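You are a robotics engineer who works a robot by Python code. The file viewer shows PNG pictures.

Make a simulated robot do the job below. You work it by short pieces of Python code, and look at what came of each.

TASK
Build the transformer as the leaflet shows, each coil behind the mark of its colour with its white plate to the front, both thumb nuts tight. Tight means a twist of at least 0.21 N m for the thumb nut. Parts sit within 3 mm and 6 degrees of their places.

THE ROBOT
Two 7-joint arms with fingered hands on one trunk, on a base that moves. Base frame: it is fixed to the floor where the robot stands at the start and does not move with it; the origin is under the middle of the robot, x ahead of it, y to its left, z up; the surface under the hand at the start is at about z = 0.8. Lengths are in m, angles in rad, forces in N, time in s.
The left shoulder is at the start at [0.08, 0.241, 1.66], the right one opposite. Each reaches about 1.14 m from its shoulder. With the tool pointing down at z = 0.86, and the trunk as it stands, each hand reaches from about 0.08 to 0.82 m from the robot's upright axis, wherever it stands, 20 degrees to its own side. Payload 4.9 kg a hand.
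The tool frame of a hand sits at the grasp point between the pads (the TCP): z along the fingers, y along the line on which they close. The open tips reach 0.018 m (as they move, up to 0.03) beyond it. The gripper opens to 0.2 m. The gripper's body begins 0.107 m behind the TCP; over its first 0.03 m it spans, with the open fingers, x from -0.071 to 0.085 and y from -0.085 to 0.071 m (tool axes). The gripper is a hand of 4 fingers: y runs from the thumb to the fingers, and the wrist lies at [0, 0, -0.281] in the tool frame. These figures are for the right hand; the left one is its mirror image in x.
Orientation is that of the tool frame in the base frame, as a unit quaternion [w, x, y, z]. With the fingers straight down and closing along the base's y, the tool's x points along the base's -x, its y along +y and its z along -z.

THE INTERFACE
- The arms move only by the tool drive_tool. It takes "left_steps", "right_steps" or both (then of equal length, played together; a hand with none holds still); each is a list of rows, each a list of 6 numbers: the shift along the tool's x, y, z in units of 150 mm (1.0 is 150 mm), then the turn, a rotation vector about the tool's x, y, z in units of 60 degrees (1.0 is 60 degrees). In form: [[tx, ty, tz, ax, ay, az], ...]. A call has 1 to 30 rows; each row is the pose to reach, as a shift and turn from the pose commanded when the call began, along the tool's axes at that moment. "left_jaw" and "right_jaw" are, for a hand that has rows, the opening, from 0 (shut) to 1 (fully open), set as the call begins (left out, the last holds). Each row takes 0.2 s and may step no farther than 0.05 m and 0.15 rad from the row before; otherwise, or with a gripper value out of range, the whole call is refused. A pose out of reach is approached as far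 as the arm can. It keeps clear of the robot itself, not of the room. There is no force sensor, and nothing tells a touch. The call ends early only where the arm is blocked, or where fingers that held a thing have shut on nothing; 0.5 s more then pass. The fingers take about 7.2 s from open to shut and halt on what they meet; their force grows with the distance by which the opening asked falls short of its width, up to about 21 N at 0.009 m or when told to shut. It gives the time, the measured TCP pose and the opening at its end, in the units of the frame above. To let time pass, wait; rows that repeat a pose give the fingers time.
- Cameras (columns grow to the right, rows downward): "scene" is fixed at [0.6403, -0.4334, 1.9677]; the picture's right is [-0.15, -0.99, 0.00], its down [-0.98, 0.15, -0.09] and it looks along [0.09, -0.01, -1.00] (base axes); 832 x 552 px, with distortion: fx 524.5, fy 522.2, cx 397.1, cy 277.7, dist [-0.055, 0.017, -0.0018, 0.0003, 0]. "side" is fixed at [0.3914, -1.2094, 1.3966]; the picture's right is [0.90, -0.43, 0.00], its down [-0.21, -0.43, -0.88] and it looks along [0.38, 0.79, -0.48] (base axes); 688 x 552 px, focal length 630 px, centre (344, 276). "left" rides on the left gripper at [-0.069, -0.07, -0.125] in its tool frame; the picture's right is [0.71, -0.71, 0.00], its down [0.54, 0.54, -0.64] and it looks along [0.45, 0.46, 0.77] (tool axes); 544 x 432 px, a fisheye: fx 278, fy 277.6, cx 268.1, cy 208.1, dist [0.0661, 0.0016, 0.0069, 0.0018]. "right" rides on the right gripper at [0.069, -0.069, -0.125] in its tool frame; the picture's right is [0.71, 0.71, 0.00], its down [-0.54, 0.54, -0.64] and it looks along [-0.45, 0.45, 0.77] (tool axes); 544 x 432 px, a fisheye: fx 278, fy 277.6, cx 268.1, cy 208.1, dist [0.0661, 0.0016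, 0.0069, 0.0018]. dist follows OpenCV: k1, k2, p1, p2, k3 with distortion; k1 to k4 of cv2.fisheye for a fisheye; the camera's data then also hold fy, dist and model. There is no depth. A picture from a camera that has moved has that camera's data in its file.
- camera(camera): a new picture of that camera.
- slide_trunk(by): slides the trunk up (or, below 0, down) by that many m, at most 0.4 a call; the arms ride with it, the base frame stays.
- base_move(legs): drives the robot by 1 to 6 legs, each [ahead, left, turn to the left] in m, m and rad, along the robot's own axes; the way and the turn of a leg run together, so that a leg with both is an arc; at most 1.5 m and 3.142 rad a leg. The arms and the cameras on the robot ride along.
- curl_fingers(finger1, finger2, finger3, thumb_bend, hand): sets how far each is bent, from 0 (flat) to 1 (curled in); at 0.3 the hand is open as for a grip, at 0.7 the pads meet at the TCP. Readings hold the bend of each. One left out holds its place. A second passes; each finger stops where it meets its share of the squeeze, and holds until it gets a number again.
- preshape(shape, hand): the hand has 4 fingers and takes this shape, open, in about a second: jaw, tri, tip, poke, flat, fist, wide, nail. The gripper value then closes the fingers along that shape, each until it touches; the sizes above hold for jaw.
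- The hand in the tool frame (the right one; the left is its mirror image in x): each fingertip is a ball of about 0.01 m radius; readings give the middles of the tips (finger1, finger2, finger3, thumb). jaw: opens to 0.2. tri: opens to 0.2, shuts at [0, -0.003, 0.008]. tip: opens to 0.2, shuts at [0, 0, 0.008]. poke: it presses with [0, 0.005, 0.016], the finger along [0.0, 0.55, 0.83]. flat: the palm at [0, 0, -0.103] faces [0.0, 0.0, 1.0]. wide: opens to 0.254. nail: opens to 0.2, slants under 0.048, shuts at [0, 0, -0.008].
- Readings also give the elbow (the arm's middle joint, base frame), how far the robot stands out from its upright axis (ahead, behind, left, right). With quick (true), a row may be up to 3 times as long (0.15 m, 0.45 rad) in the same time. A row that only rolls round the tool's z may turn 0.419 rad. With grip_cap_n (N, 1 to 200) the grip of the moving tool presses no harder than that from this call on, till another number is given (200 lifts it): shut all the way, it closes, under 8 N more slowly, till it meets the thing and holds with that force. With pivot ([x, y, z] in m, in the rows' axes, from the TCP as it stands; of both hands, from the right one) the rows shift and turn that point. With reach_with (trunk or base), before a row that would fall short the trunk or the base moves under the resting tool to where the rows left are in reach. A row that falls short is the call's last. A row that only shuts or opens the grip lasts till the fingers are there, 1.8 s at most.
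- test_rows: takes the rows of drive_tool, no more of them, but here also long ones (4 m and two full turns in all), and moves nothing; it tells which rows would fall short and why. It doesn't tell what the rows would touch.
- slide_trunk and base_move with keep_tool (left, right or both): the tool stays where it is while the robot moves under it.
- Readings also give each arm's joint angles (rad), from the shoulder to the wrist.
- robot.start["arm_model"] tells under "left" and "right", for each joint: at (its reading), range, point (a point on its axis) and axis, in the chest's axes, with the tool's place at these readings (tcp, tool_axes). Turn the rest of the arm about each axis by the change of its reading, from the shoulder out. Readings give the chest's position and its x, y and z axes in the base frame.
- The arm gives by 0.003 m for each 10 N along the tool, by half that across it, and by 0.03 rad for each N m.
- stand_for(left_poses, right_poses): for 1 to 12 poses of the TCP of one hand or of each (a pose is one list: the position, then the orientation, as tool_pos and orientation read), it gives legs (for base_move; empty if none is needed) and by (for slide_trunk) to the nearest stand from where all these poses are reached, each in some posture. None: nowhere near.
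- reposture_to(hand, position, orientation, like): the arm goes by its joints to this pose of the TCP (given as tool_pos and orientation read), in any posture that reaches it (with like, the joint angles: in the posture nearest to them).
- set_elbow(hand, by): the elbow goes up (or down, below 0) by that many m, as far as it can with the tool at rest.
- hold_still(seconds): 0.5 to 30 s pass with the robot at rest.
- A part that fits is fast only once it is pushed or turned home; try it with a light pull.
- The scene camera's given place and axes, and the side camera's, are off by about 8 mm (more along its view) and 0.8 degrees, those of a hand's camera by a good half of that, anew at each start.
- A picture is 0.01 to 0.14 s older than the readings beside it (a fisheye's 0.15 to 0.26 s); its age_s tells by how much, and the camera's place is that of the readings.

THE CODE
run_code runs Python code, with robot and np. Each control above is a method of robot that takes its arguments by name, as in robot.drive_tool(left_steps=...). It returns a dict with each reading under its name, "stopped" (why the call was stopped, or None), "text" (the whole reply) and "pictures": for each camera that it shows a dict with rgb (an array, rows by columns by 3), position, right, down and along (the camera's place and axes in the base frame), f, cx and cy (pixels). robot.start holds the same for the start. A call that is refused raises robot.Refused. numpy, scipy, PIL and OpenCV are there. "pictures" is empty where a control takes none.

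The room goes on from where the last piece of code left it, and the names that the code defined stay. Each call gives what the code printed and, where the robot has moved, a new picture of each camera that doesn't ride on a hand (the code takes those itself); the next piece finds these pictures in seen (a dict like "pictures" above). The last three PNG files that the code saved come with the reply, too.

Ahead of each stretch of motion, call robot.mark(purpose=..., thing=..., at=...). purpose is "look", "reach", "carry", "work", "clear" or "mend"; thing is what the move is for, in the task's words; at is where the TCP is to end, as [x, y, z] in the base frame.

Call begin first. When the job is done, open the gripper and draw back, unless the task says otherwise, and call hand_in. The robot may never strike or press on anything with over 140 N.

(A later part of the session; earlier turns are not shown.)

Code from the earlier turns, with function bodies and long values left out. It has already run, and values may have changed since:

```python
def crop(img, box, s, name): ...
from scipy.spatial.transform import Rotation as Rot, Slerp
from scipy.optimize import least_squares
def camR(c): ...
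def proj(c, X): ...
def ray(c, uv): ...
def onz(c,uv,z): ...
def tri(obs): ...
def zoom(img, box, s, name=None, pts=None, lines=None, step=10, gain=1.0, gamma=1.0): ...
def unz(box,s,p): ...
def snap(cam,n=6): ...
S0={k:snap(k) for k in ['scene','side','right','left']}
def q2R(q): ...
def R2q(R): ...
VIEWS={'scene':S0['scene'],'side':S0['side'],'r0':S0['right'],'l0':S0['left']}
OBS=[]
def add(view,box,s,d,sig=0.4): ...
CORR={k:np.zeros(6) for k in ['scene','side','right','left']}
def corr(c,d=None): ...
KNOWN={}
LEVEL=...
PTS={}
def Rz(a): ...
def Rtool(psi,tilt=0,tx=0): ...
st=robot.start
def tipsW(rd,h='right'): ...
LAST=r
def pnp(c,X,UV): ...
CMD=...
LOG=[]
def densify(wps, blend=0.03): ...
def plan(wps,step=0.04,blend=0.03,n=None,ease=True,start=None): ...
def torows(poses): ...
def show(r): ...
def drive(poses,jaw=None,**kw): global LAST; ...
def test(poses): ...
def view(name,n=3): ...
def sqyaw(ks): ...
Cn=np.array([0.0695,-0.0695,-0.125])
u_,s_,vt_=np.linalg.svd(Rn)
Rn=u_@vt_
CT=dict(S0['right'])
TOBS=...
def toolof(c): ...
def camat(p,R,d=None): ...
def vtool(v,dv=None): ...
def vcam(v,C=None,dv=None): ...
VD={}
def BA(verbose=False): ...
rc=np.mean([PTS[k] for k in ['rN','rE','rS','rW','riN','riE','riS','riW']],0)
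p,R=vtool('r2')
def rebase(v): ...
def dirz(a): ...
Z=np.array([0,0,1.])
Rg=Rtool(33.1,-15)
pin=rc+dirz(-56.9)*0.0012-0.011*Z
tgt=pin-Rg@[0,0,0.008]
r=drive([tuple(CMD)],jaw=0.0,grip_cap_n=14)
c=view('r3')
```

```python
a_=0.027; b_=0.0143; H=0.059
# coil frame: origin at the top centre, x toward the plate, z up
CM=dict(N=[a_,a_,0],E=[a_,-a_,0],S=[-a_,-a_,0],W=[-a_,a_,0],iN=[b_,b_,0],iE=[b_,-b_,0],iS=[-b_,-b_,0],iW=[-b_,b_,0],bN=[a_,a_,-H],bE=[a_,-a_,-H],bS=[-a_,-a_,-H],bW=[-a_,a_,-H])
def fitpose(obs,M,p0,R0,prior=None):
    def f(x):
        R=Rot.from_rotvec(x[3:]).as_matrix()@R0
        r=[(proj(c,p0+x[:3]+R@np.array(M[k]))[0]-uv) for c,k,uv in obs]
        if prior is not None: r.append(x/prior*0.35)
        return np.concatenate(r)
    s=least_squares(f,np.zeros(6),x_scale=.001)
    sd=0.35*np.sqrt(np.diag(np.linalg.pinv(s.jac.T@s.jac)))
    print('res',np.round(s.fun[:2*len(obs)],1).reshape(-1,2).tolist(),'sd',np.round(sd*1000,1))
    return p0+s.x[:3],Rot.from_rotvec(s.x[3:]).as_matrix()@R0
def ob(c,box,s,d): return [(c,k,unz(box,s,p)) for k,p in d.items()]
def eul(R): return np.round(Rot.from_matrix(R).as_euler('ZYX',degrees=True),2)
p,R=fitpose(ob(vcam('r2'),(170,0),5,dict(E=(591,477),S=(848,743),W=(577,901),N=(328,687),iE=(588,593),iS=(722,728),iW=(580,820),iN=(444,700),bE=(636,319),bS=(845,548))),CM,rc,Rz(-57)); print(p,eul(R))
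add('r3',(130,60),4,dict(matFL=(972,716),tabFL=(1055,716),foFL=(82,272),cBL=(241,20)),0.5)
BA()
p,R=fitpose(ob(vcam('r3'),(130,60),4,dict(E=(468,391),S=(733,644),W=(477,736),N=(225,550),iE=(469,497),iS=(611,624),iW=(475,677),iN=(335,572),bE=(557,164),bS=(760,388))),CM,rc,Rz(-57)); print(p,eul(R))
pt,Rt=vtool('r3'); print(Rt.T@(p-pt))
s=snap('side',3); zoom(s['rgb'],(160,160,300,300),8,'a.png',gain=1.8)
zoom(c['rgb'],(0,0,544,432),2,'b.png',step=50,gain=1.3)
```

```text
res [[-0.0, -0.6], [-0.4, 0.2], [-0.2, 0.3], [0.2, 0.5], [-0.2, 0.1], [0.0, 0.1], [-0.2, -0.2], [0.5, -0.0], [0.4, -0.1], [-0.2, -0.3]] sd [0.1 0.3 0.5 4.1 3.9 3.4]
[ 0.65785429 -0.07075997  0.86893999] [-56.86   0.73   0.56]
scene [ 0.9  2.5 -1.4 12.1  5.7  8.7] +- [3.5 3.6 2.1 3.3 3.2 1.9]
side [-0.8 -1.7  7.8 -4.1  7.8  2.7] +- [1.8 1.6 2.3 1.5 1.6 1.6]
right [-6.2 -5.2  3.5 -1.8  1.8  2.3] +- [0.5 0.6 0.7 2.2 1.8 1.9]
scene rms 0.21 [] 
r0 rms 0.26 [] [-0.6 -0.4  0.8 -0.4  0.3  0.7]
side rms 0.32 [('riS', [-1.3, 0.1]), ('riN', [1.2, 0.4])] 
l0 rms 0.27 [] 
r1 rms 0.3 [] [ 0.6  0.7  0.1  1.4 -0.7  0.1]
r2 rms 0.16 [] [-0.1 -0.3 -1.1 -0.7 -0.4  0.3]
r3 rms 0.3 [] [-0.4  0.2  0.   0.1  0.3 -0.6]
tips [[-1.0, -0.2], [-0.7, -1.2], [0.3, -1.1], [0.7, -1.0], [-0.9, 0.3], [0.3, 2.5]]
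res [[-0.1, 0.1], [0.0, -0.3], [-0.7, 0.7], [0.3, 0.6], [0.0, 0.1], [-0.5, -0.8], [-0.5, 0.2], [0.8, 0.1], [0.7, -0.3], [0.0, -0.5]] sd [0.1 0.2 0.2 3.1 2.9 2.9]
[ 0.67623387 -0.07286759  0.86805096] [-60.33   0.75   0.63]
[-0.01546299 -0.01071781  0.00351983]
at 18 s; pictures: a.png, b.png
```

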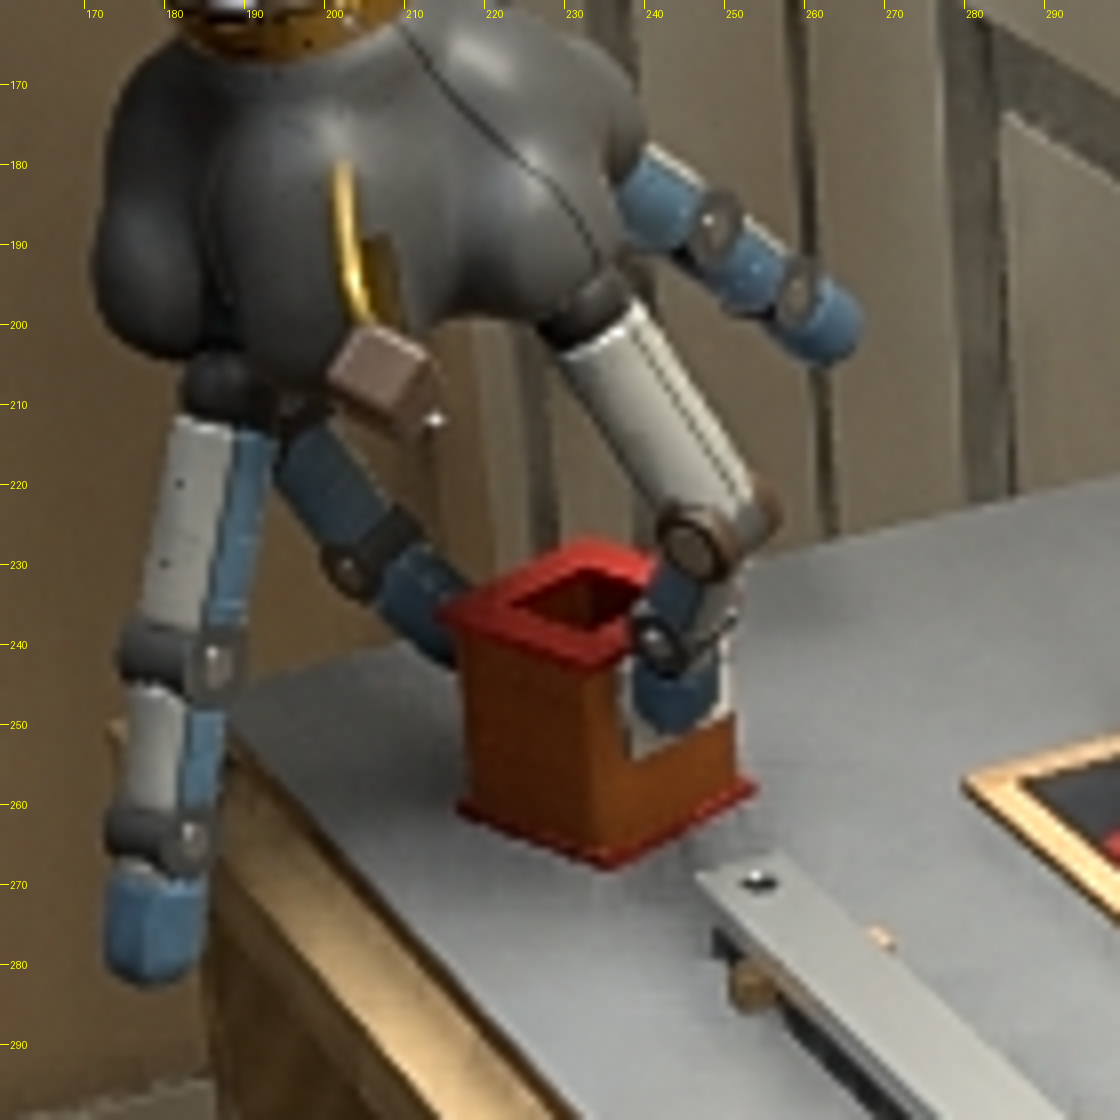

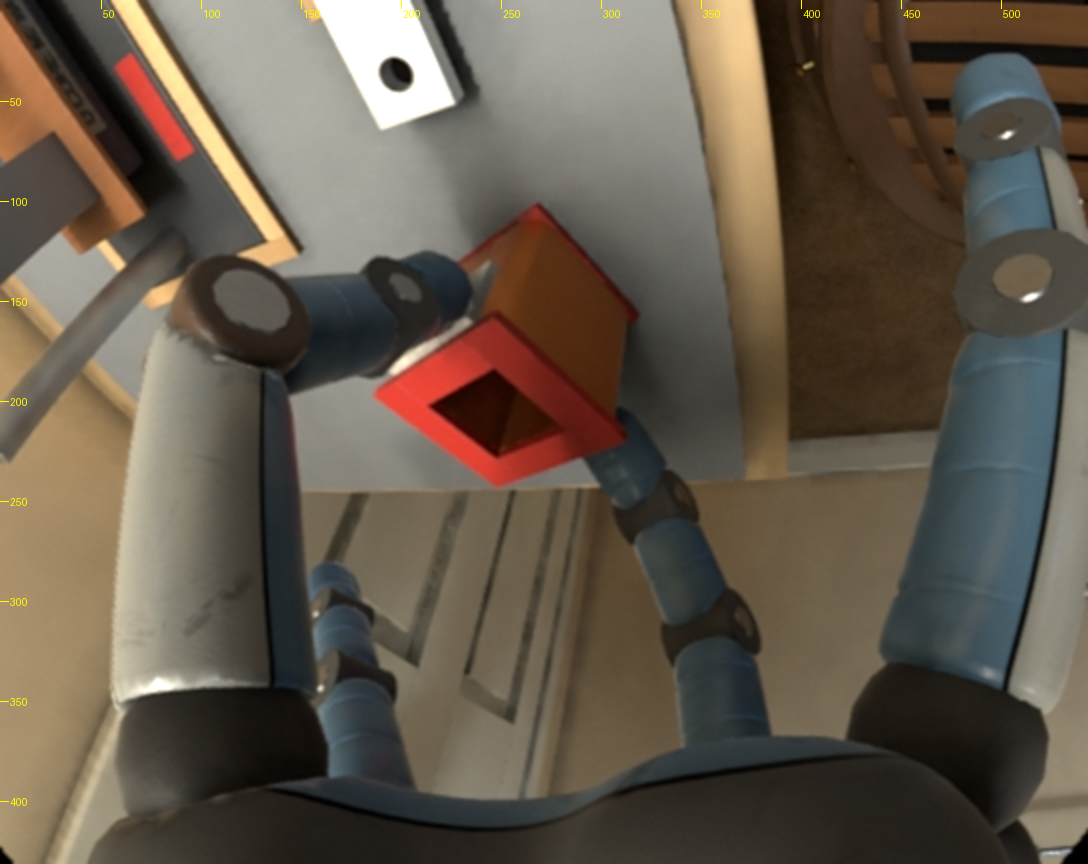

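```python
ct=corr(CT)
for p in [[0.144,0,-0.011],[0.132,0,-0.0023],[0.11,0,0.008],[-0.144,0,-0.011],[-0.1283,0,0]]: print(p,(proj(ct,p)[0]+.5)*2)
t=robot.test_rows(right_steps=[[0,0,0,0,0,0]]); print(t)
k=[k for k in t if 'fingertips' in k][0]
print(np.round((np.array(t[k])-pt)@Rt,4))
c2=snap('right',2); print(np.abs(c2['rgb']-c['rgb']).max())
zoom(r['pictures']['side']['rgb'],(160,160,300,300),6,'a.png',gain=1.8) if 'side' in r['pictures'] else print(r['pictures'].keys())
if 'right' in r['pictures']: zoom(r['pictures']['right']['rgb'],(0,0,544,432),2,'b.png',step=50,gain=1.3)
print(r['text'])
```

```text
[0.144, 0, -0.011] [1044.13398036   87.22395791]
[0.132, 0, -0.0023] [980.6195999  107.98385562]
[0.11, 0, 0.008] [887.0330896  150.01570218]
[-0.144, 0, -0.011] [308.0815263  620.43084039]
[-0.1283, 0, 0] [331.58796751 585.81234563]
{'stopped': None, 'text': 'every row is in reach\nright fingertips at the last pose, as now bent (base frame): [[0.55, -0.142, 0.834], [0.646, -0.051, 0.86], [0.761, -0.004, 0.902], [0.685, -0.111, 0.859]]', 'every row is in reach': '', 'right fingertips at the last pose, as now bent (base frame)': [[0.55, -0.142, 0.834], [0.646, -0.051, 0.86], [0.761, -0.004, 0.902], [0.685, -0.111, 0.859]], 'pictures': {}}
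[[ 0.132   0.0002 -0.0008]
 [-0.0004  0.0241  0.0076]
 [-0.1292  0.0007 -0.0012]
 [-0.0001 -0.0474  0.009 ]]
4.5
dict_keys([])
clock: 18.2
left_tool_pos: [0.6967, 0.3897, 1.1231]
left_orientation: [-0.001, -0.26, 0.966, 0.001]
left_width: 0.1998
left_shape: jaw
left_bend: [0.3, 0.3, 0.3, 0.3]
left_fingertips: [[-0.1098, -0.0002, 0.0082], [0.0003, 0.1104, 0.0078], [0.1099, -0.0002, 0.0082], [0.0007, -0.1104, 0.0077]]
left_joint angles: [-0.253, 0.419, 0.026, 1.588, -0.012, -2.007, 1.794]
left_elbow: [0.3199, 0.2748, 1.2693]
right_tool_pos: [0.6572, -0.0708, 0.8666]
right_orientation: [0.127, -0.282, 0.95, 0.037]
right_width: 0.0498
right_shape: tip
right_bend: [0.15, 0.65, 0.16, 0.55]
right_fingertips: [[0.132, 0.0, -0.0023], [-0.0003, 0.0234, 0.0078], [-0.1283, 0.0005, -0.0002], [-0.0001, -0.0481, 0.0086]]
right_joint angles: [-0.716, -0.52, 0.463, 1.861, 0.161, -1.133, -1.339]
right_elbow: [0.3054, -0.3862, 1.2558]
right joints allow a turn about the tool's z of: [2.793, -2.793]
trunk travel left (down, up): [-0.678, 0.162]
robot x, y, heading: [0.161, -0.0337, 0.52]
stands out: [0.799, 0.3, 0.334, 0.458]
chest position: [0.1641, -0.0326, 1.6589]
chest axes: [[0.866, 0.5, -0.0027], [-0.5, 0.866, 0.0011], [0.0029, 0.0004, 1.0]]
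at 18 s; pictures: scene, side
```

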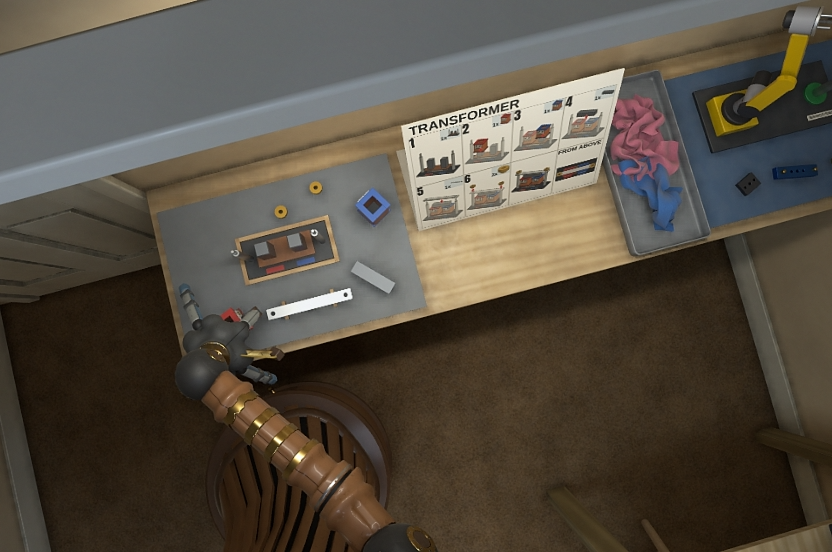

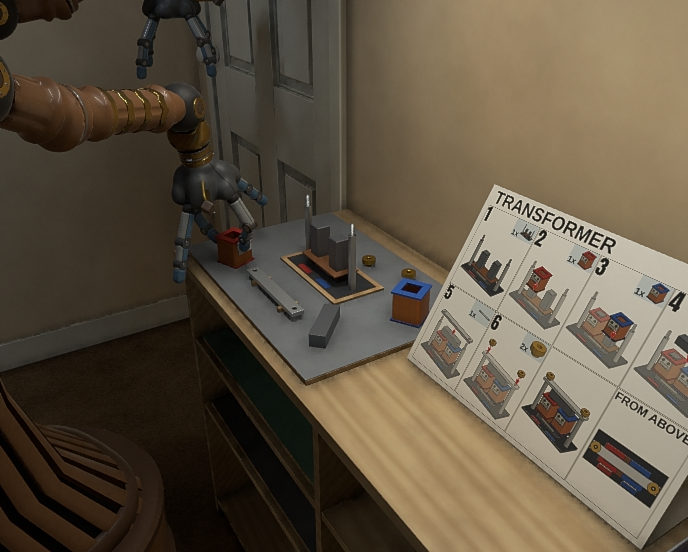

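```python
robot.mark(purpose='mend',thing='red coil',at=[0.675,-0.075,0.866])
r=drive([tuple(CMD)],jaw=0.47)
c=view('r4'); zoom(c['rgb'],(130,60,430,320),4,'a.png',step=20,gain=1.3)
```

```text
t 20.4 stopped None pos [0.6571, -0.0706, 0.8669] err mm [0.4 2.5 1. ] mrad [ 0.9 -3.7 -0.8]
 w 0.0937 tip [0.0, 0.51, 0.0, 0.51] [[0.1463, 0.0002, -0.0128], [-0.0003, 0.0567, 0.0081], [-0.1463, -0.0002, -0.0133], [-0.0004, -0.057, 0.0072]]
 q [-0.716, -0.52, 0.463, 1.861, 0.162, -1.133, -1.34] elbow [0.3054, -0.3862, 1.2558] chest [0.164, -0.0324, 1.6589]
at 20 s; pictures: scene, side, a.png
```

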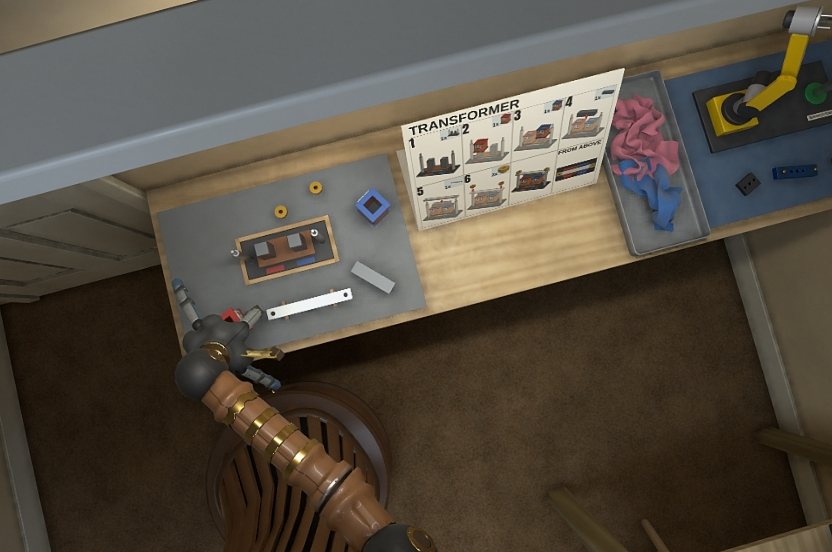

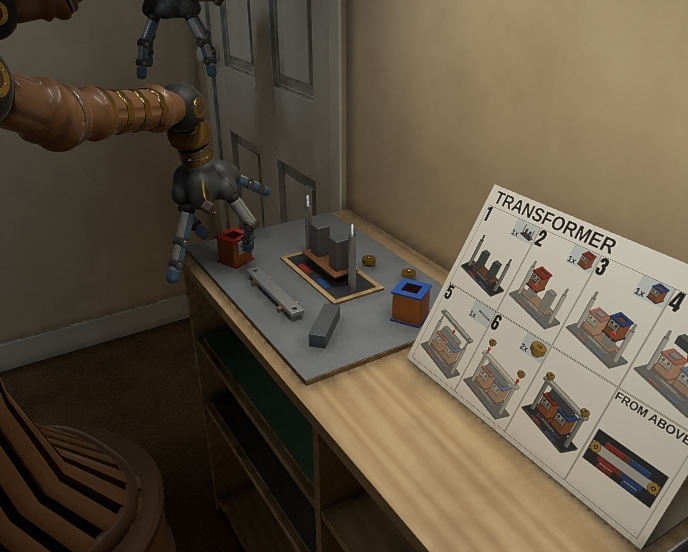

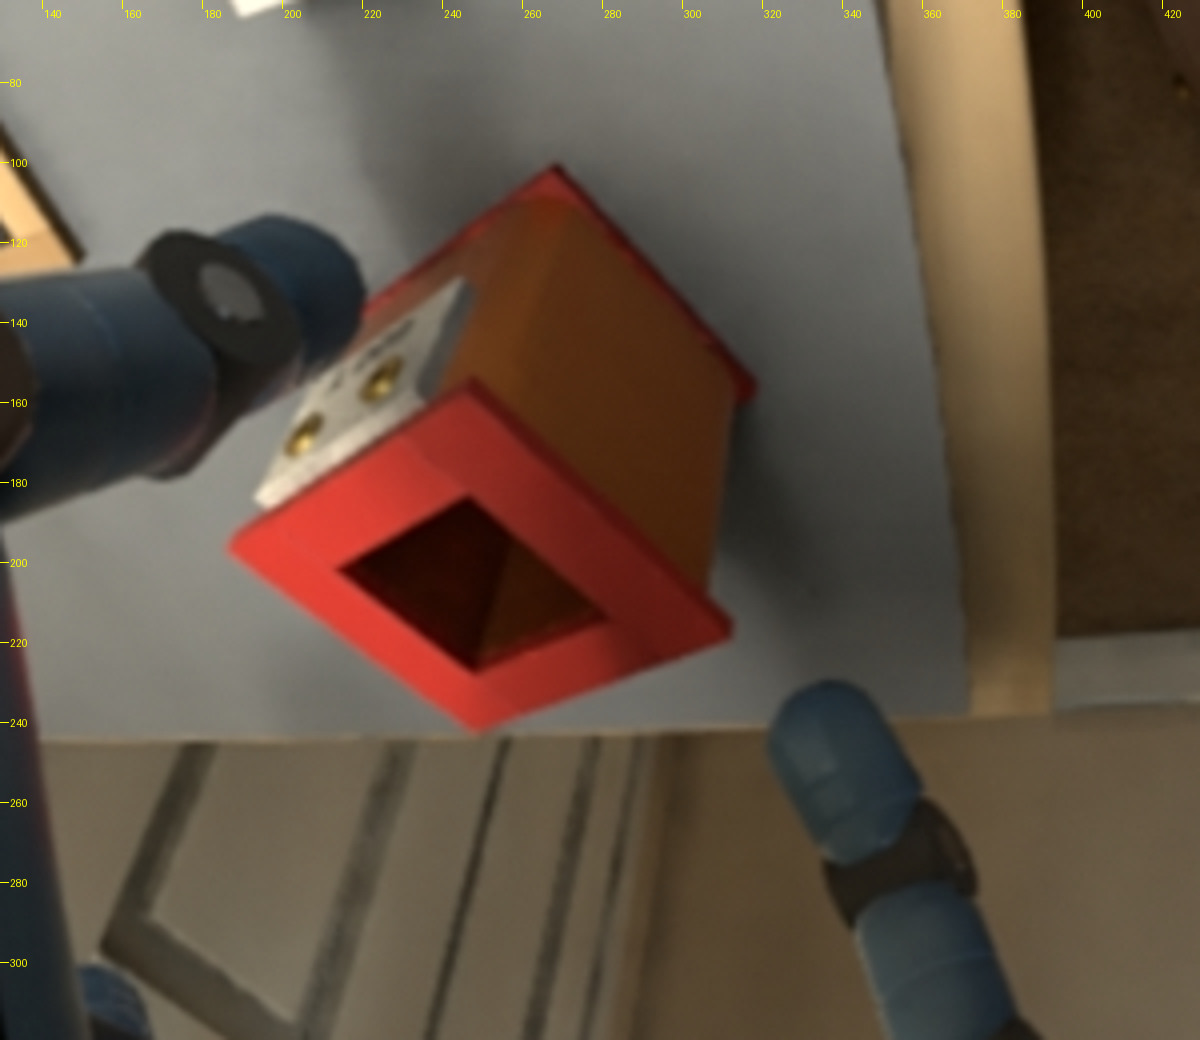

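```python
rebase('r3')
rc2=np.array([0.6762,-0.0729,0.8686]); Rg=Rtool(29.7,-15)
pin=rc2+dirz(-60.3)*0.0012-0.011*Z; tgt=pin-Rg@[0,0,0.008]
robot.mark(purpose='mend',thing='red coil',at=tgt.tolist())
r=drive(plan([(tgt,Rg)],n=2))
c=view('r5'); zoom(c['rgb'],(130,60,430,320),3,'a.png',step=20,gain=1.3)
r=drive([tuple(CMD)],jaw=0.33)
c=view('r6'); zoom(c['rgb'],(130,60,430,320),3,'b.png',step=20,gain=1.3)
```

```text
rebase [0.4 0.6 1.5] [-4.7 -3.1 -2. ]
t 21.2 stopped None pos [0.6751, -0.0747, 0.865] err mm [ 0.1  0.3 -0.3] mrad [ 9.4 -1.3  2.9]
 w 0.0932 tip [0.0, 0.51, 0.0, 0.51] [[0.1463, 0.0002, -0.0128], [-0.0003, 0.0567, 0.0081], [-0.1463, -0.0002, -0.0133], [-0.0004, -0.057, 0.0072]]
 q [-0.703, -0.489, 0.499, 1.833, 0.176, -1.134, -1.337] elbow [0.3069, -0.3756, 1.2478] chest [0.1644, -0.0321, 1.6589]
t 22.7 stopped None pos [0.6748, -0.0747, 0.8652] err mm [-0.2  0.3 -0.1] mrad [ 9.9 -3.3  2.9]
 w 0.0649 tip [0.0, 0.57, 0.0, 0.57] [[0.1463, 0.0002, -0.0128], [0.0003, 0.0428, 0.0081], [-0.1463, -0.0002, -0.0133], [-0.0003, -0.043, 0.0097]]
 q [-0.703, -0.49, 0.497, 1.833, 0.173, -1.133, -1.335] elbow [0.3069, -0.3756, 1.2478] chest [0.164, -0.0324, 1.6589]
at 23 s; pictures: scene, side, a.png, b.png
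```

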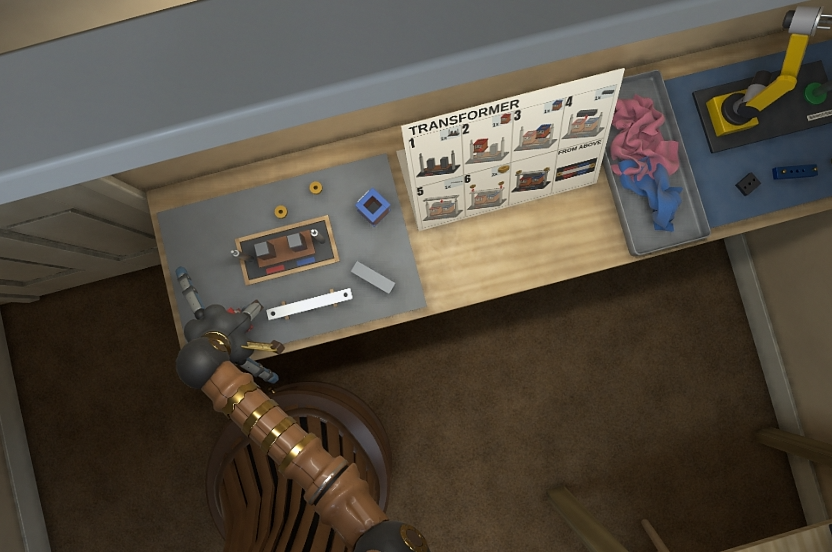

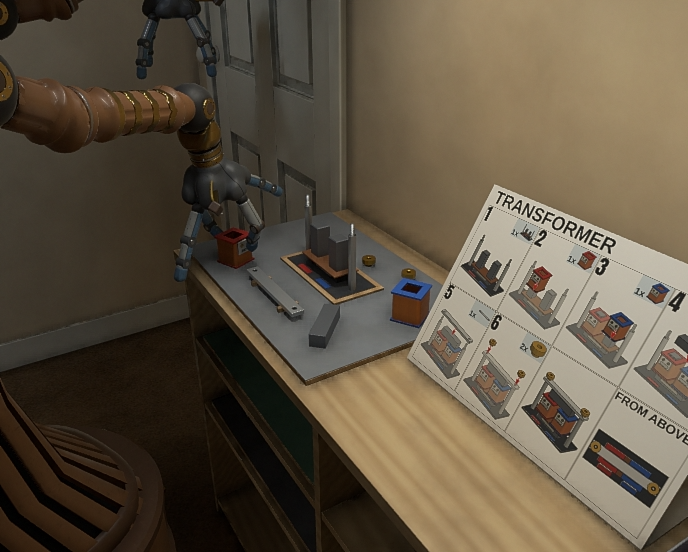

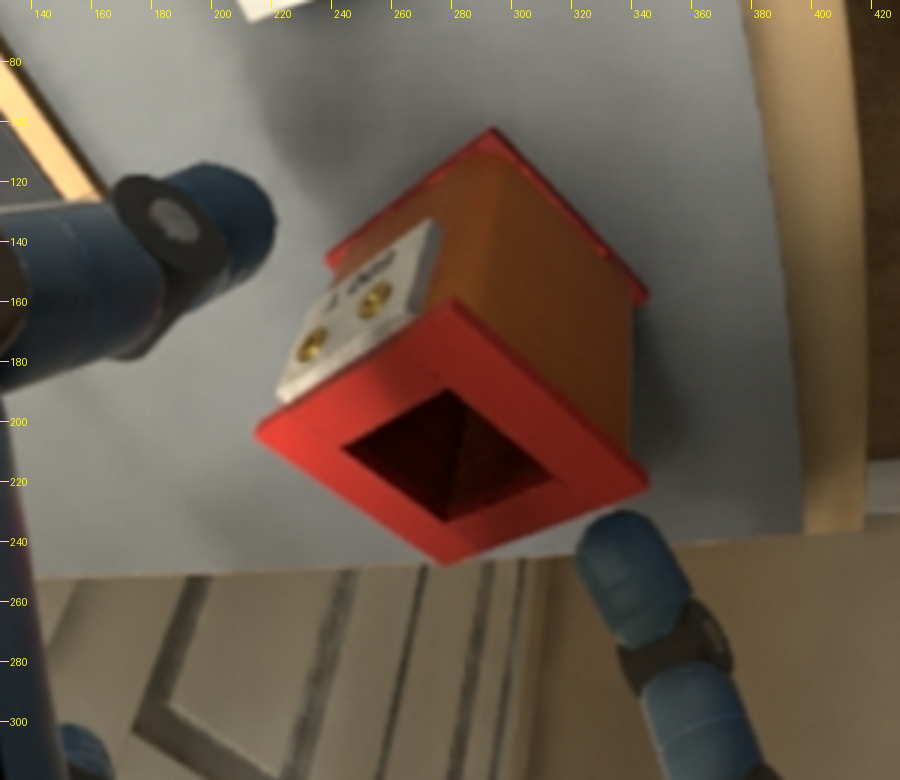

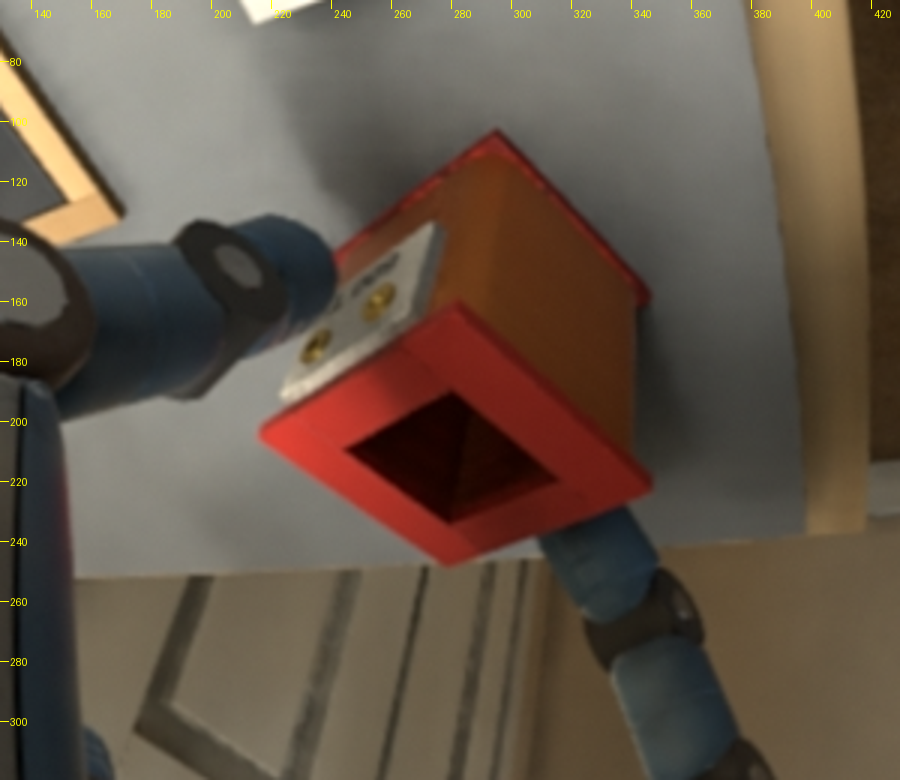

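```python
r=drive([tuple(CMD)],jaw=0.0,grip_cap_n=14)
c=view('r7'); zoom(c['rgb'],(130,60,430,320),4,'a.png',step=20,gain=1.3)
```

```text
t 24.2 stopped None pos [0.6749, -0.0747, 0.8646] err mm [-0.1  0.3 -0.7] mrad [ 9.9 -3.3  2.9]
 w 0.0518 tip [0.15, 0.6, 0.15, 0.6] [[0.1314, 0.0001, -0.002], [-0.0004, 0.0358, 0.0079], [-0.1326, 0.0006, -0.0036], [0.0005, -0.0348, 0.0081]]
 q [-0.703, -0.489, 0.497, 1.831, 0.173, -1.133, -1.335] elbow [0.3069, -0.3756, 1.2478] chest [0.1643, -0.0325, 1.6589]
at 24 s; pictures: scene, side, a.png
```

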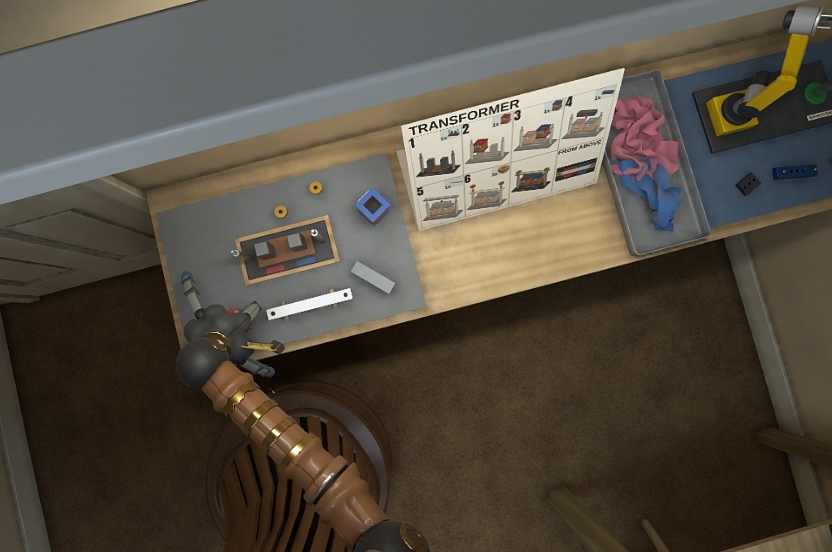

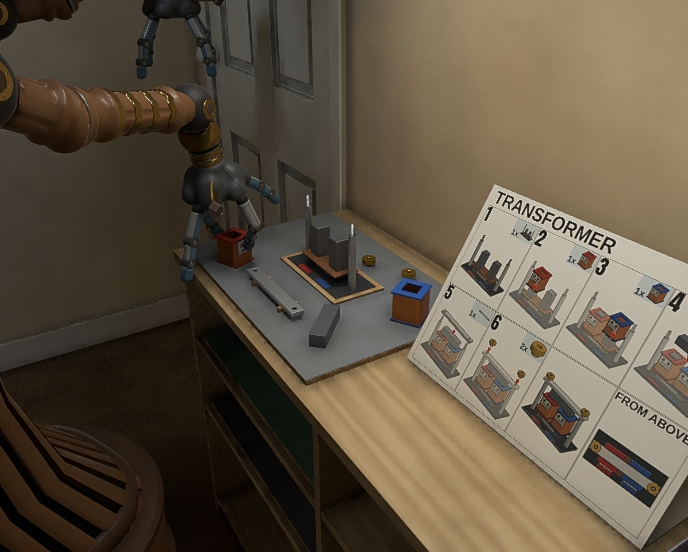

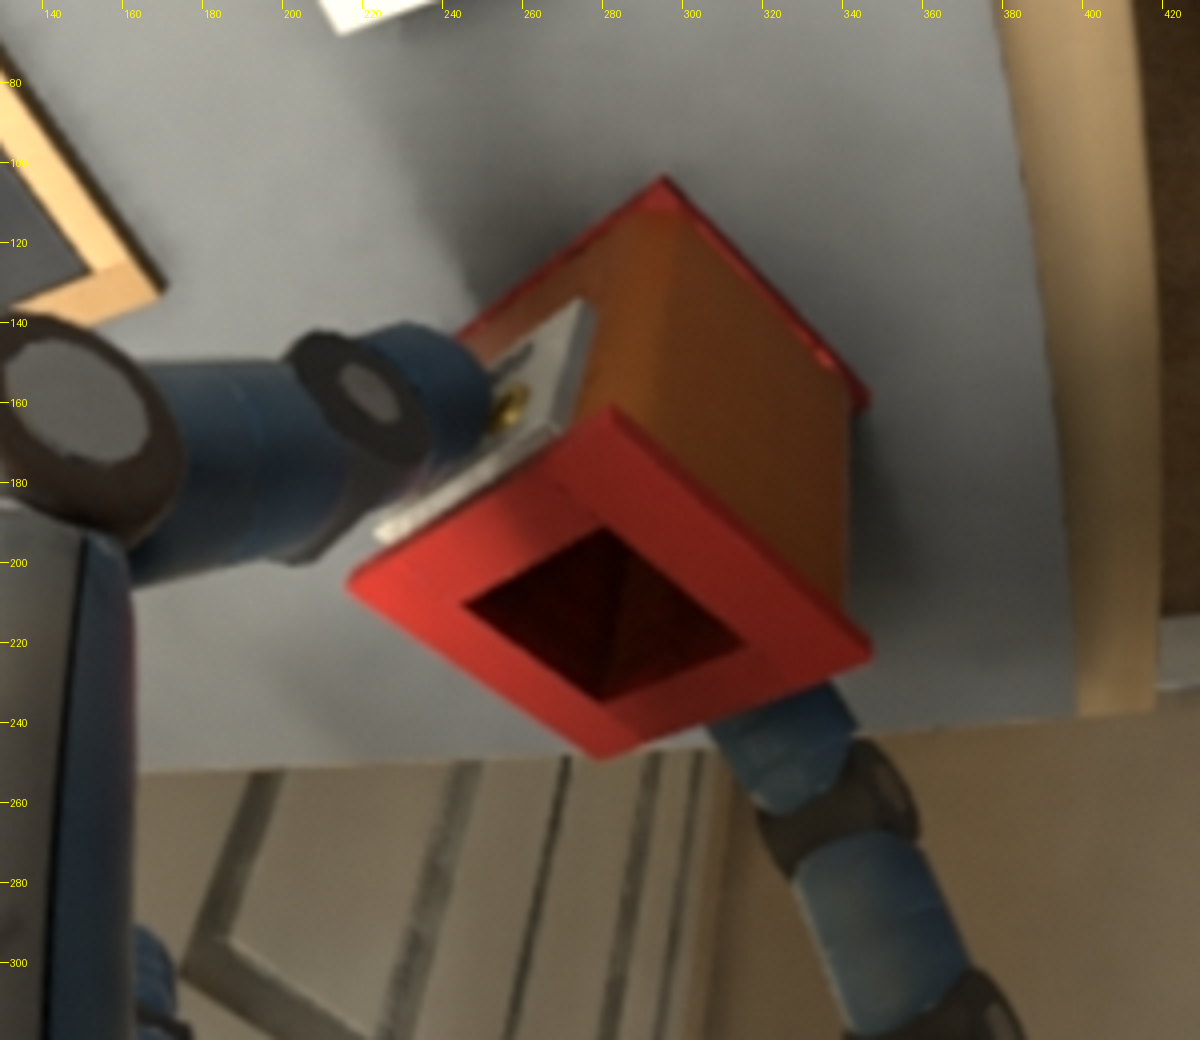

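```python
robot.mark(purpose='carry',thing='red coil',at=[0.821,-0.171,0.896])
r=robot.curl_fingers(finger3=0.54,hand='right'); LAST=r; show(r)
c=view('r8'); zoom(c['rgb'],(130,60,430,360),4,'a.png',step=20,gain=1.3)
s=snap('side',3); zoom(s['rgb'],(160,160,300,300),7,'b.png',gain=1.8)
```

```text
t 25.3 stopped None pos [0.675, -0.0747, 0.8646] err mm [ 0.   0.3 -0.7] mrad [ 9.9 -3.3  2.9]
 w 0.114 fingers [0.2, 0.6, 0.32, 0.6] [[0.1238, -0.0002, 0.0028], [-0.0004, 0.0358, 0.0079], [-0.1039, 0.0002, 0.0101], [0.0005, -0.0348, 0.0081]]
 q [-0.703, -0.489, 0.497, 1.831, 0.173, -1.133, -1.335] elbow [0.3069, -0.3756, 1.2478] chest [0.1643, -0.0324, 1.6589]
at 25 s; pictures: scene, side, a.png, b.png
```

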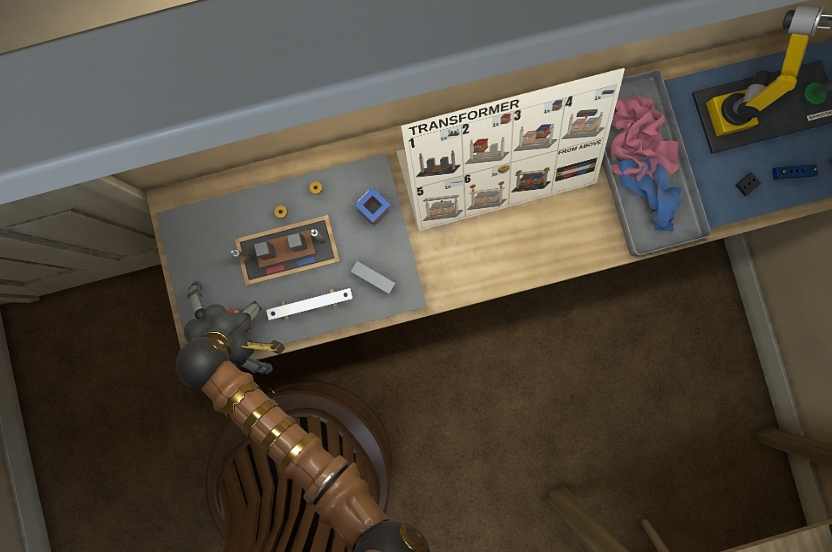

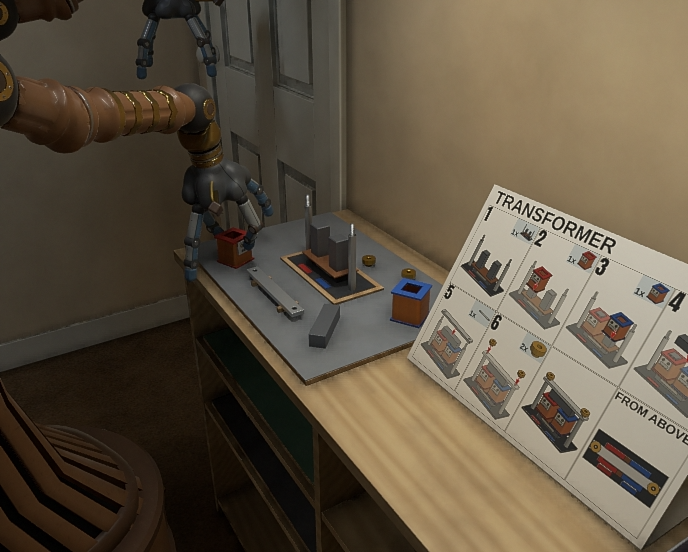

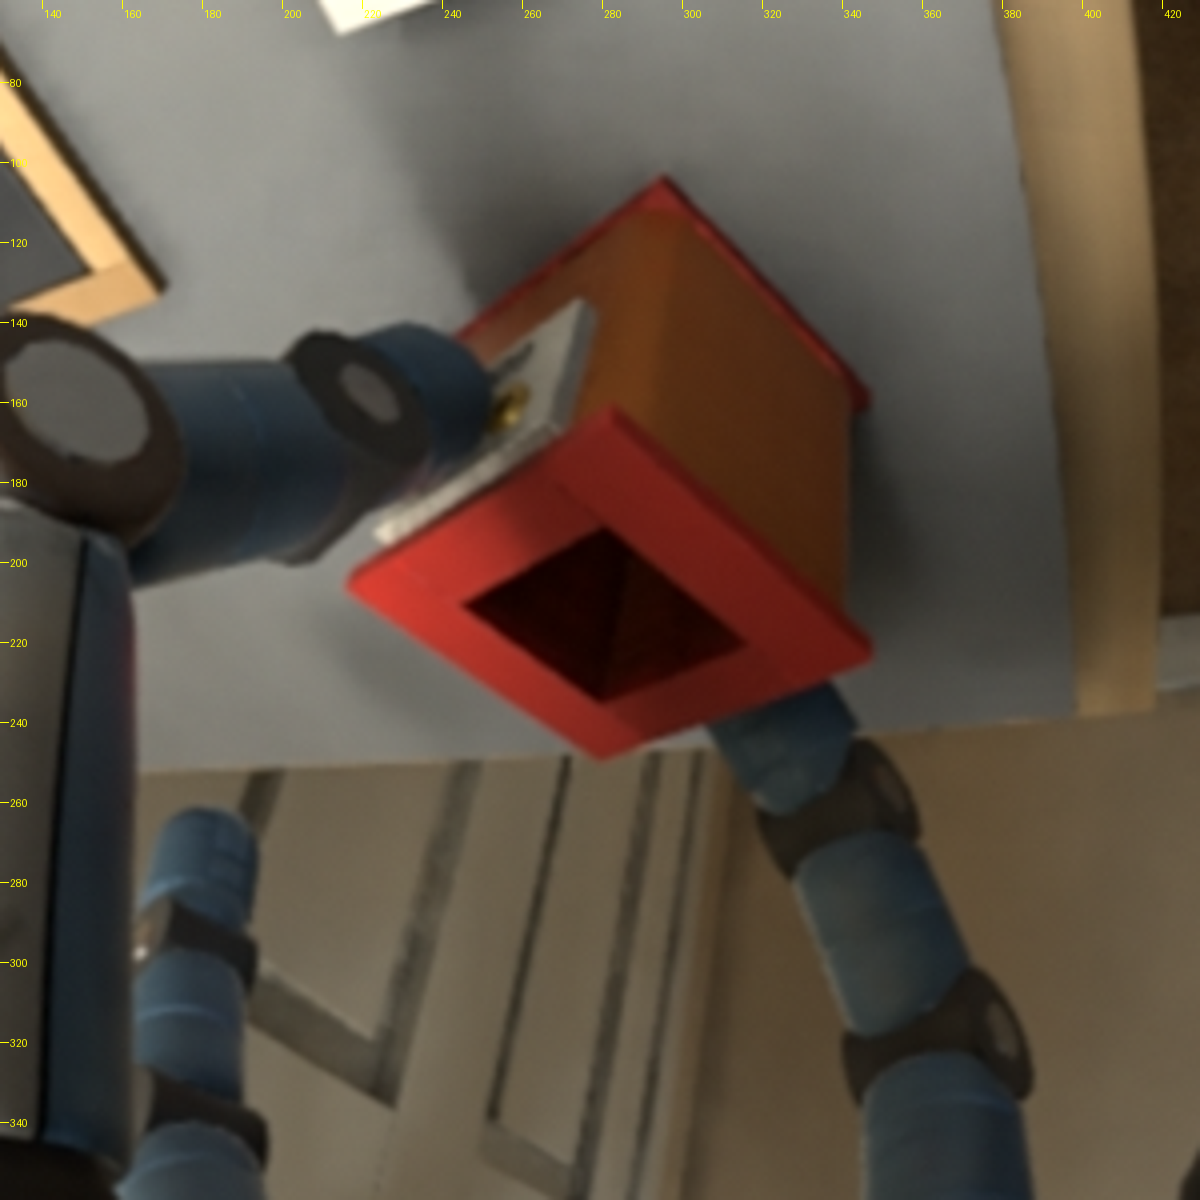

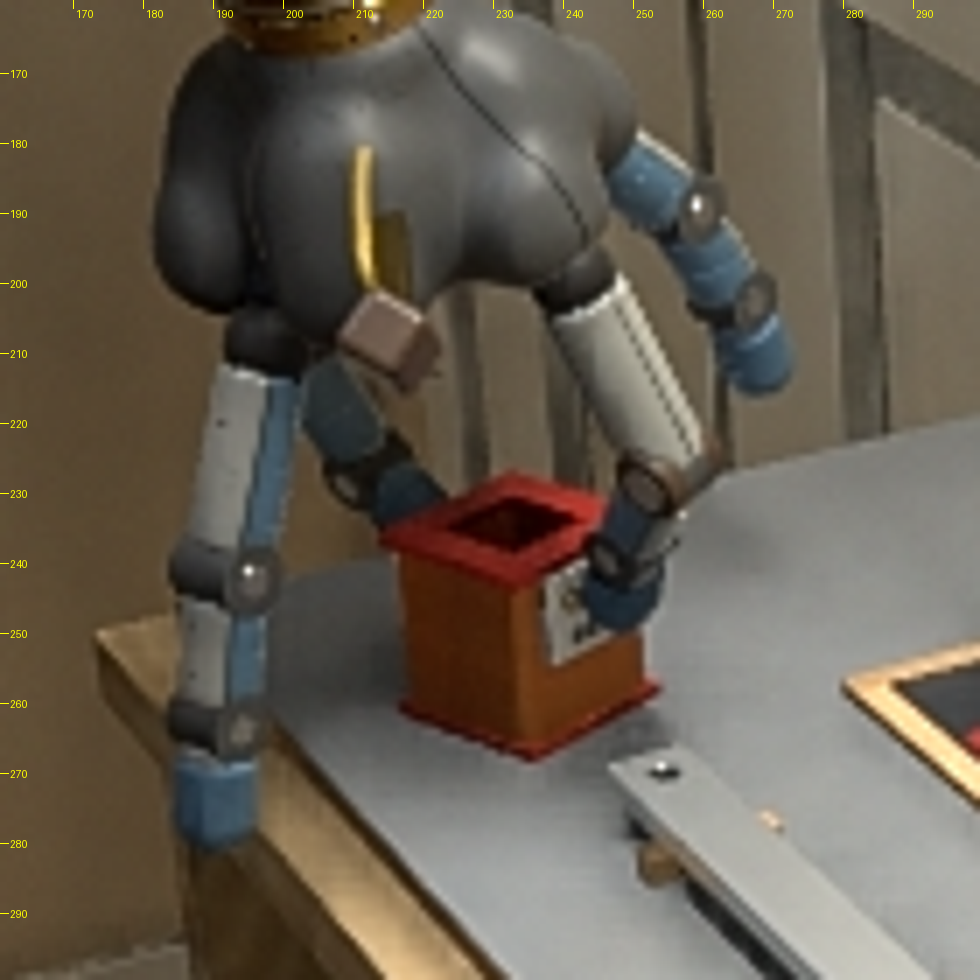

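```python
add('r7',(130,60),4,dict(matFL=(1078,715),tabFL=(1156,712),foFL=(163,297),fiFL=(94,273),cBL=(338,37)),0.5)
BA()
ct=corr(CT)
pco,Rco=fitpose(ob(ct,(130,60),4,dict(E=(606,413),S=(874,659),W=(599,763),N=(344,587),iE=(605,525),iS=(750,644),iW=(602,704),iN=(460,605),bE=(664,173),bS=(871,394))),CM,np.zeros(3),Rg.T@Rz(-60.3))
pt,Rt=vtool('r7'); print(pco, pt+Rt@pco, eul(Rt@Rco))
def core():
    global C0,YAW,U,V_,legL,legR
    legL=np.mean([PTS['lL'+k] for k in ['BL','BR','FR','FL']],0); legR=np.mean([PTS['lR'+k] for k in ['BL','BR','FR','FL']],0)
    d=PTS['sL']-PTS['sR']+PTS['foFL']-PTS['foFR']+PTS['foBL']-PTS['foBR']; YAW=np.degrees(np.arctan2(-d[0],d[1]))
    U=dirz(YAW); V_=dirz(YAW+90); C0=(legL+legR)/2
    print('legs',np.round(legL,4),np.round(legR,4),'studs',np.round(PTS['sL'],4),np.round(PTS['sR'],4),'yaw',round(YAW,2))
core()
def toolfor(p,R,po,Ro):
    Rt=R@Ro.T; return p-Rt@po,Rt
rebase('r7')
Rco=Rt.T@Rz(eul(Rt@Rco)[0])
p0=pt+Rt@pco; y0=eul(Rt@Rco)[0]; zt=legL[2]+H+0.012
w=[toolfor(p0+0.06*Z,Rz(y0-8),pco,Rco), toolfor(np.r_[(legL-0.07*U)[:2],zt+0.008],Rz(YAW-180+8),pco,Rco), toolfor(np.r_[legL[:2],zt],Rz(YAW-180),pco,Rco)]
ps=plan([toolfor(p0+0.012*Z,Rz(y0),pco,Rco)]+w,step=0.03); print(len(ps)); test(ps)
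robot.mark(purpose='carry',thing='red coil',at=ps[-1][0].tolist())
r=drive(ps)
c=view('r9'); zoom(c['rgb'],(0,0,544,432),3,'a.png',step=20,gain=1.3)
s=snap('side',3); zoom(s['rgb'],(250,130,400,300),7,'b.png',gain=1.8)
```

```text
scene [ 0.7  2.5 -1.2 12.1  5.4  8.8] +- [3.5 3.6 2.  3.3 3.2 1.9]
side [-0.8 -1.8  7.6 -3.9  7.7  2.6] +- [1.8 1.6 2.3 1.5 1.6 1.6]
right [-6.1 -5.1  3.4 -2.2  2.1  2.4] +- [0.5 0.6 0.7 2.2 1.8 1.9]
scene rms 0.21 [] 
r0 rms 0.27 [] [-0.6 -0.5  0.8 -0.4  0.4  0.7]
side rms 0.32 [('riS', [-1.3, 0.1]), ('riN', [1.2, 0.4])] 
l0 rms 0.28 [] 
r1 rms 0.31 [] [ 0.6  0.6  0.   1.4 -0.6  0.1]
r2 rms 0.15 [] [-0.  -0.5 -1.3 -0.6 -0.1  0.5]
r3 rms 0.31 [] [-0.4 -0.  -0.1 -0.   0.4 -0.5]
r7 rms 0.18 [] [-0.1  0.6  0.4  0.1 -0.5 -0.4]
tips [[-0.9, -0.3], [-0.7, -1.3], [0.4, -1.1], [0.6, -1.1], [-1.0, 0.2], [0.3, 2.4]]
res [[0.2, 0.4], [-0.0, 0.1], [0.1, 0.7], [-0.0, 0.3], [-0.0, -0.5], [-0.9, -0.4], [-0.3, 0.3], [0.7, -0.2], [0.3, -0.1], [0.1, -0.5]] sd [0.1 0.2 0.3 3.1 2.9 2.4]
[-0.00209096  0.00255799 -0.00243787] [ 0.67587359 -0.0730486   0.86780318] [-59.84   0.9    0.92]
legs [ 0.8212 -0.1717  0.902 ] [ 0.8291 -0.2413  0.902 ] studs [ 0.8163 -0.1247  0.9479] [ 0.8342 -0.2882  0.9478] yaw 6.62
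rebase [ 1.  -1.  -0.4] [ 7.1 -2.   2.9]
25
every row is in reach
right fingertips at the last pose, as now bent (base frame): [[0.805, -0.051, 0.935], [0.853, -0.167, 0.964], [0.829, -0.271, 0.989], [0.783, -0.175, 0.963]]
t 30.8 stopped None pos [0.8182, -0.1696, 0.97] err mm [-0.3  1.  -0.1] mrad [-0.4  0.4  3.1]
 w 0.114 fingers [0.2, 0.6, 0.33, 0.6] [[0.1238, -0.0002, 0.0028], [-0.0004, 0.0358, 0.0079], [-0.1008, -0.0004, 0.0124], [0.0005, -0.0348, 0.0081]]
 q [-0.171, 0.028, 0.48, 1.717, -0.284, -1.756, 0.054] elbow [0.399, -0.1842, 1.2166] chest [0.1654, -0.0317, 1.6596]
at 31 s; pictures: scene, side, a.png, b.png
```

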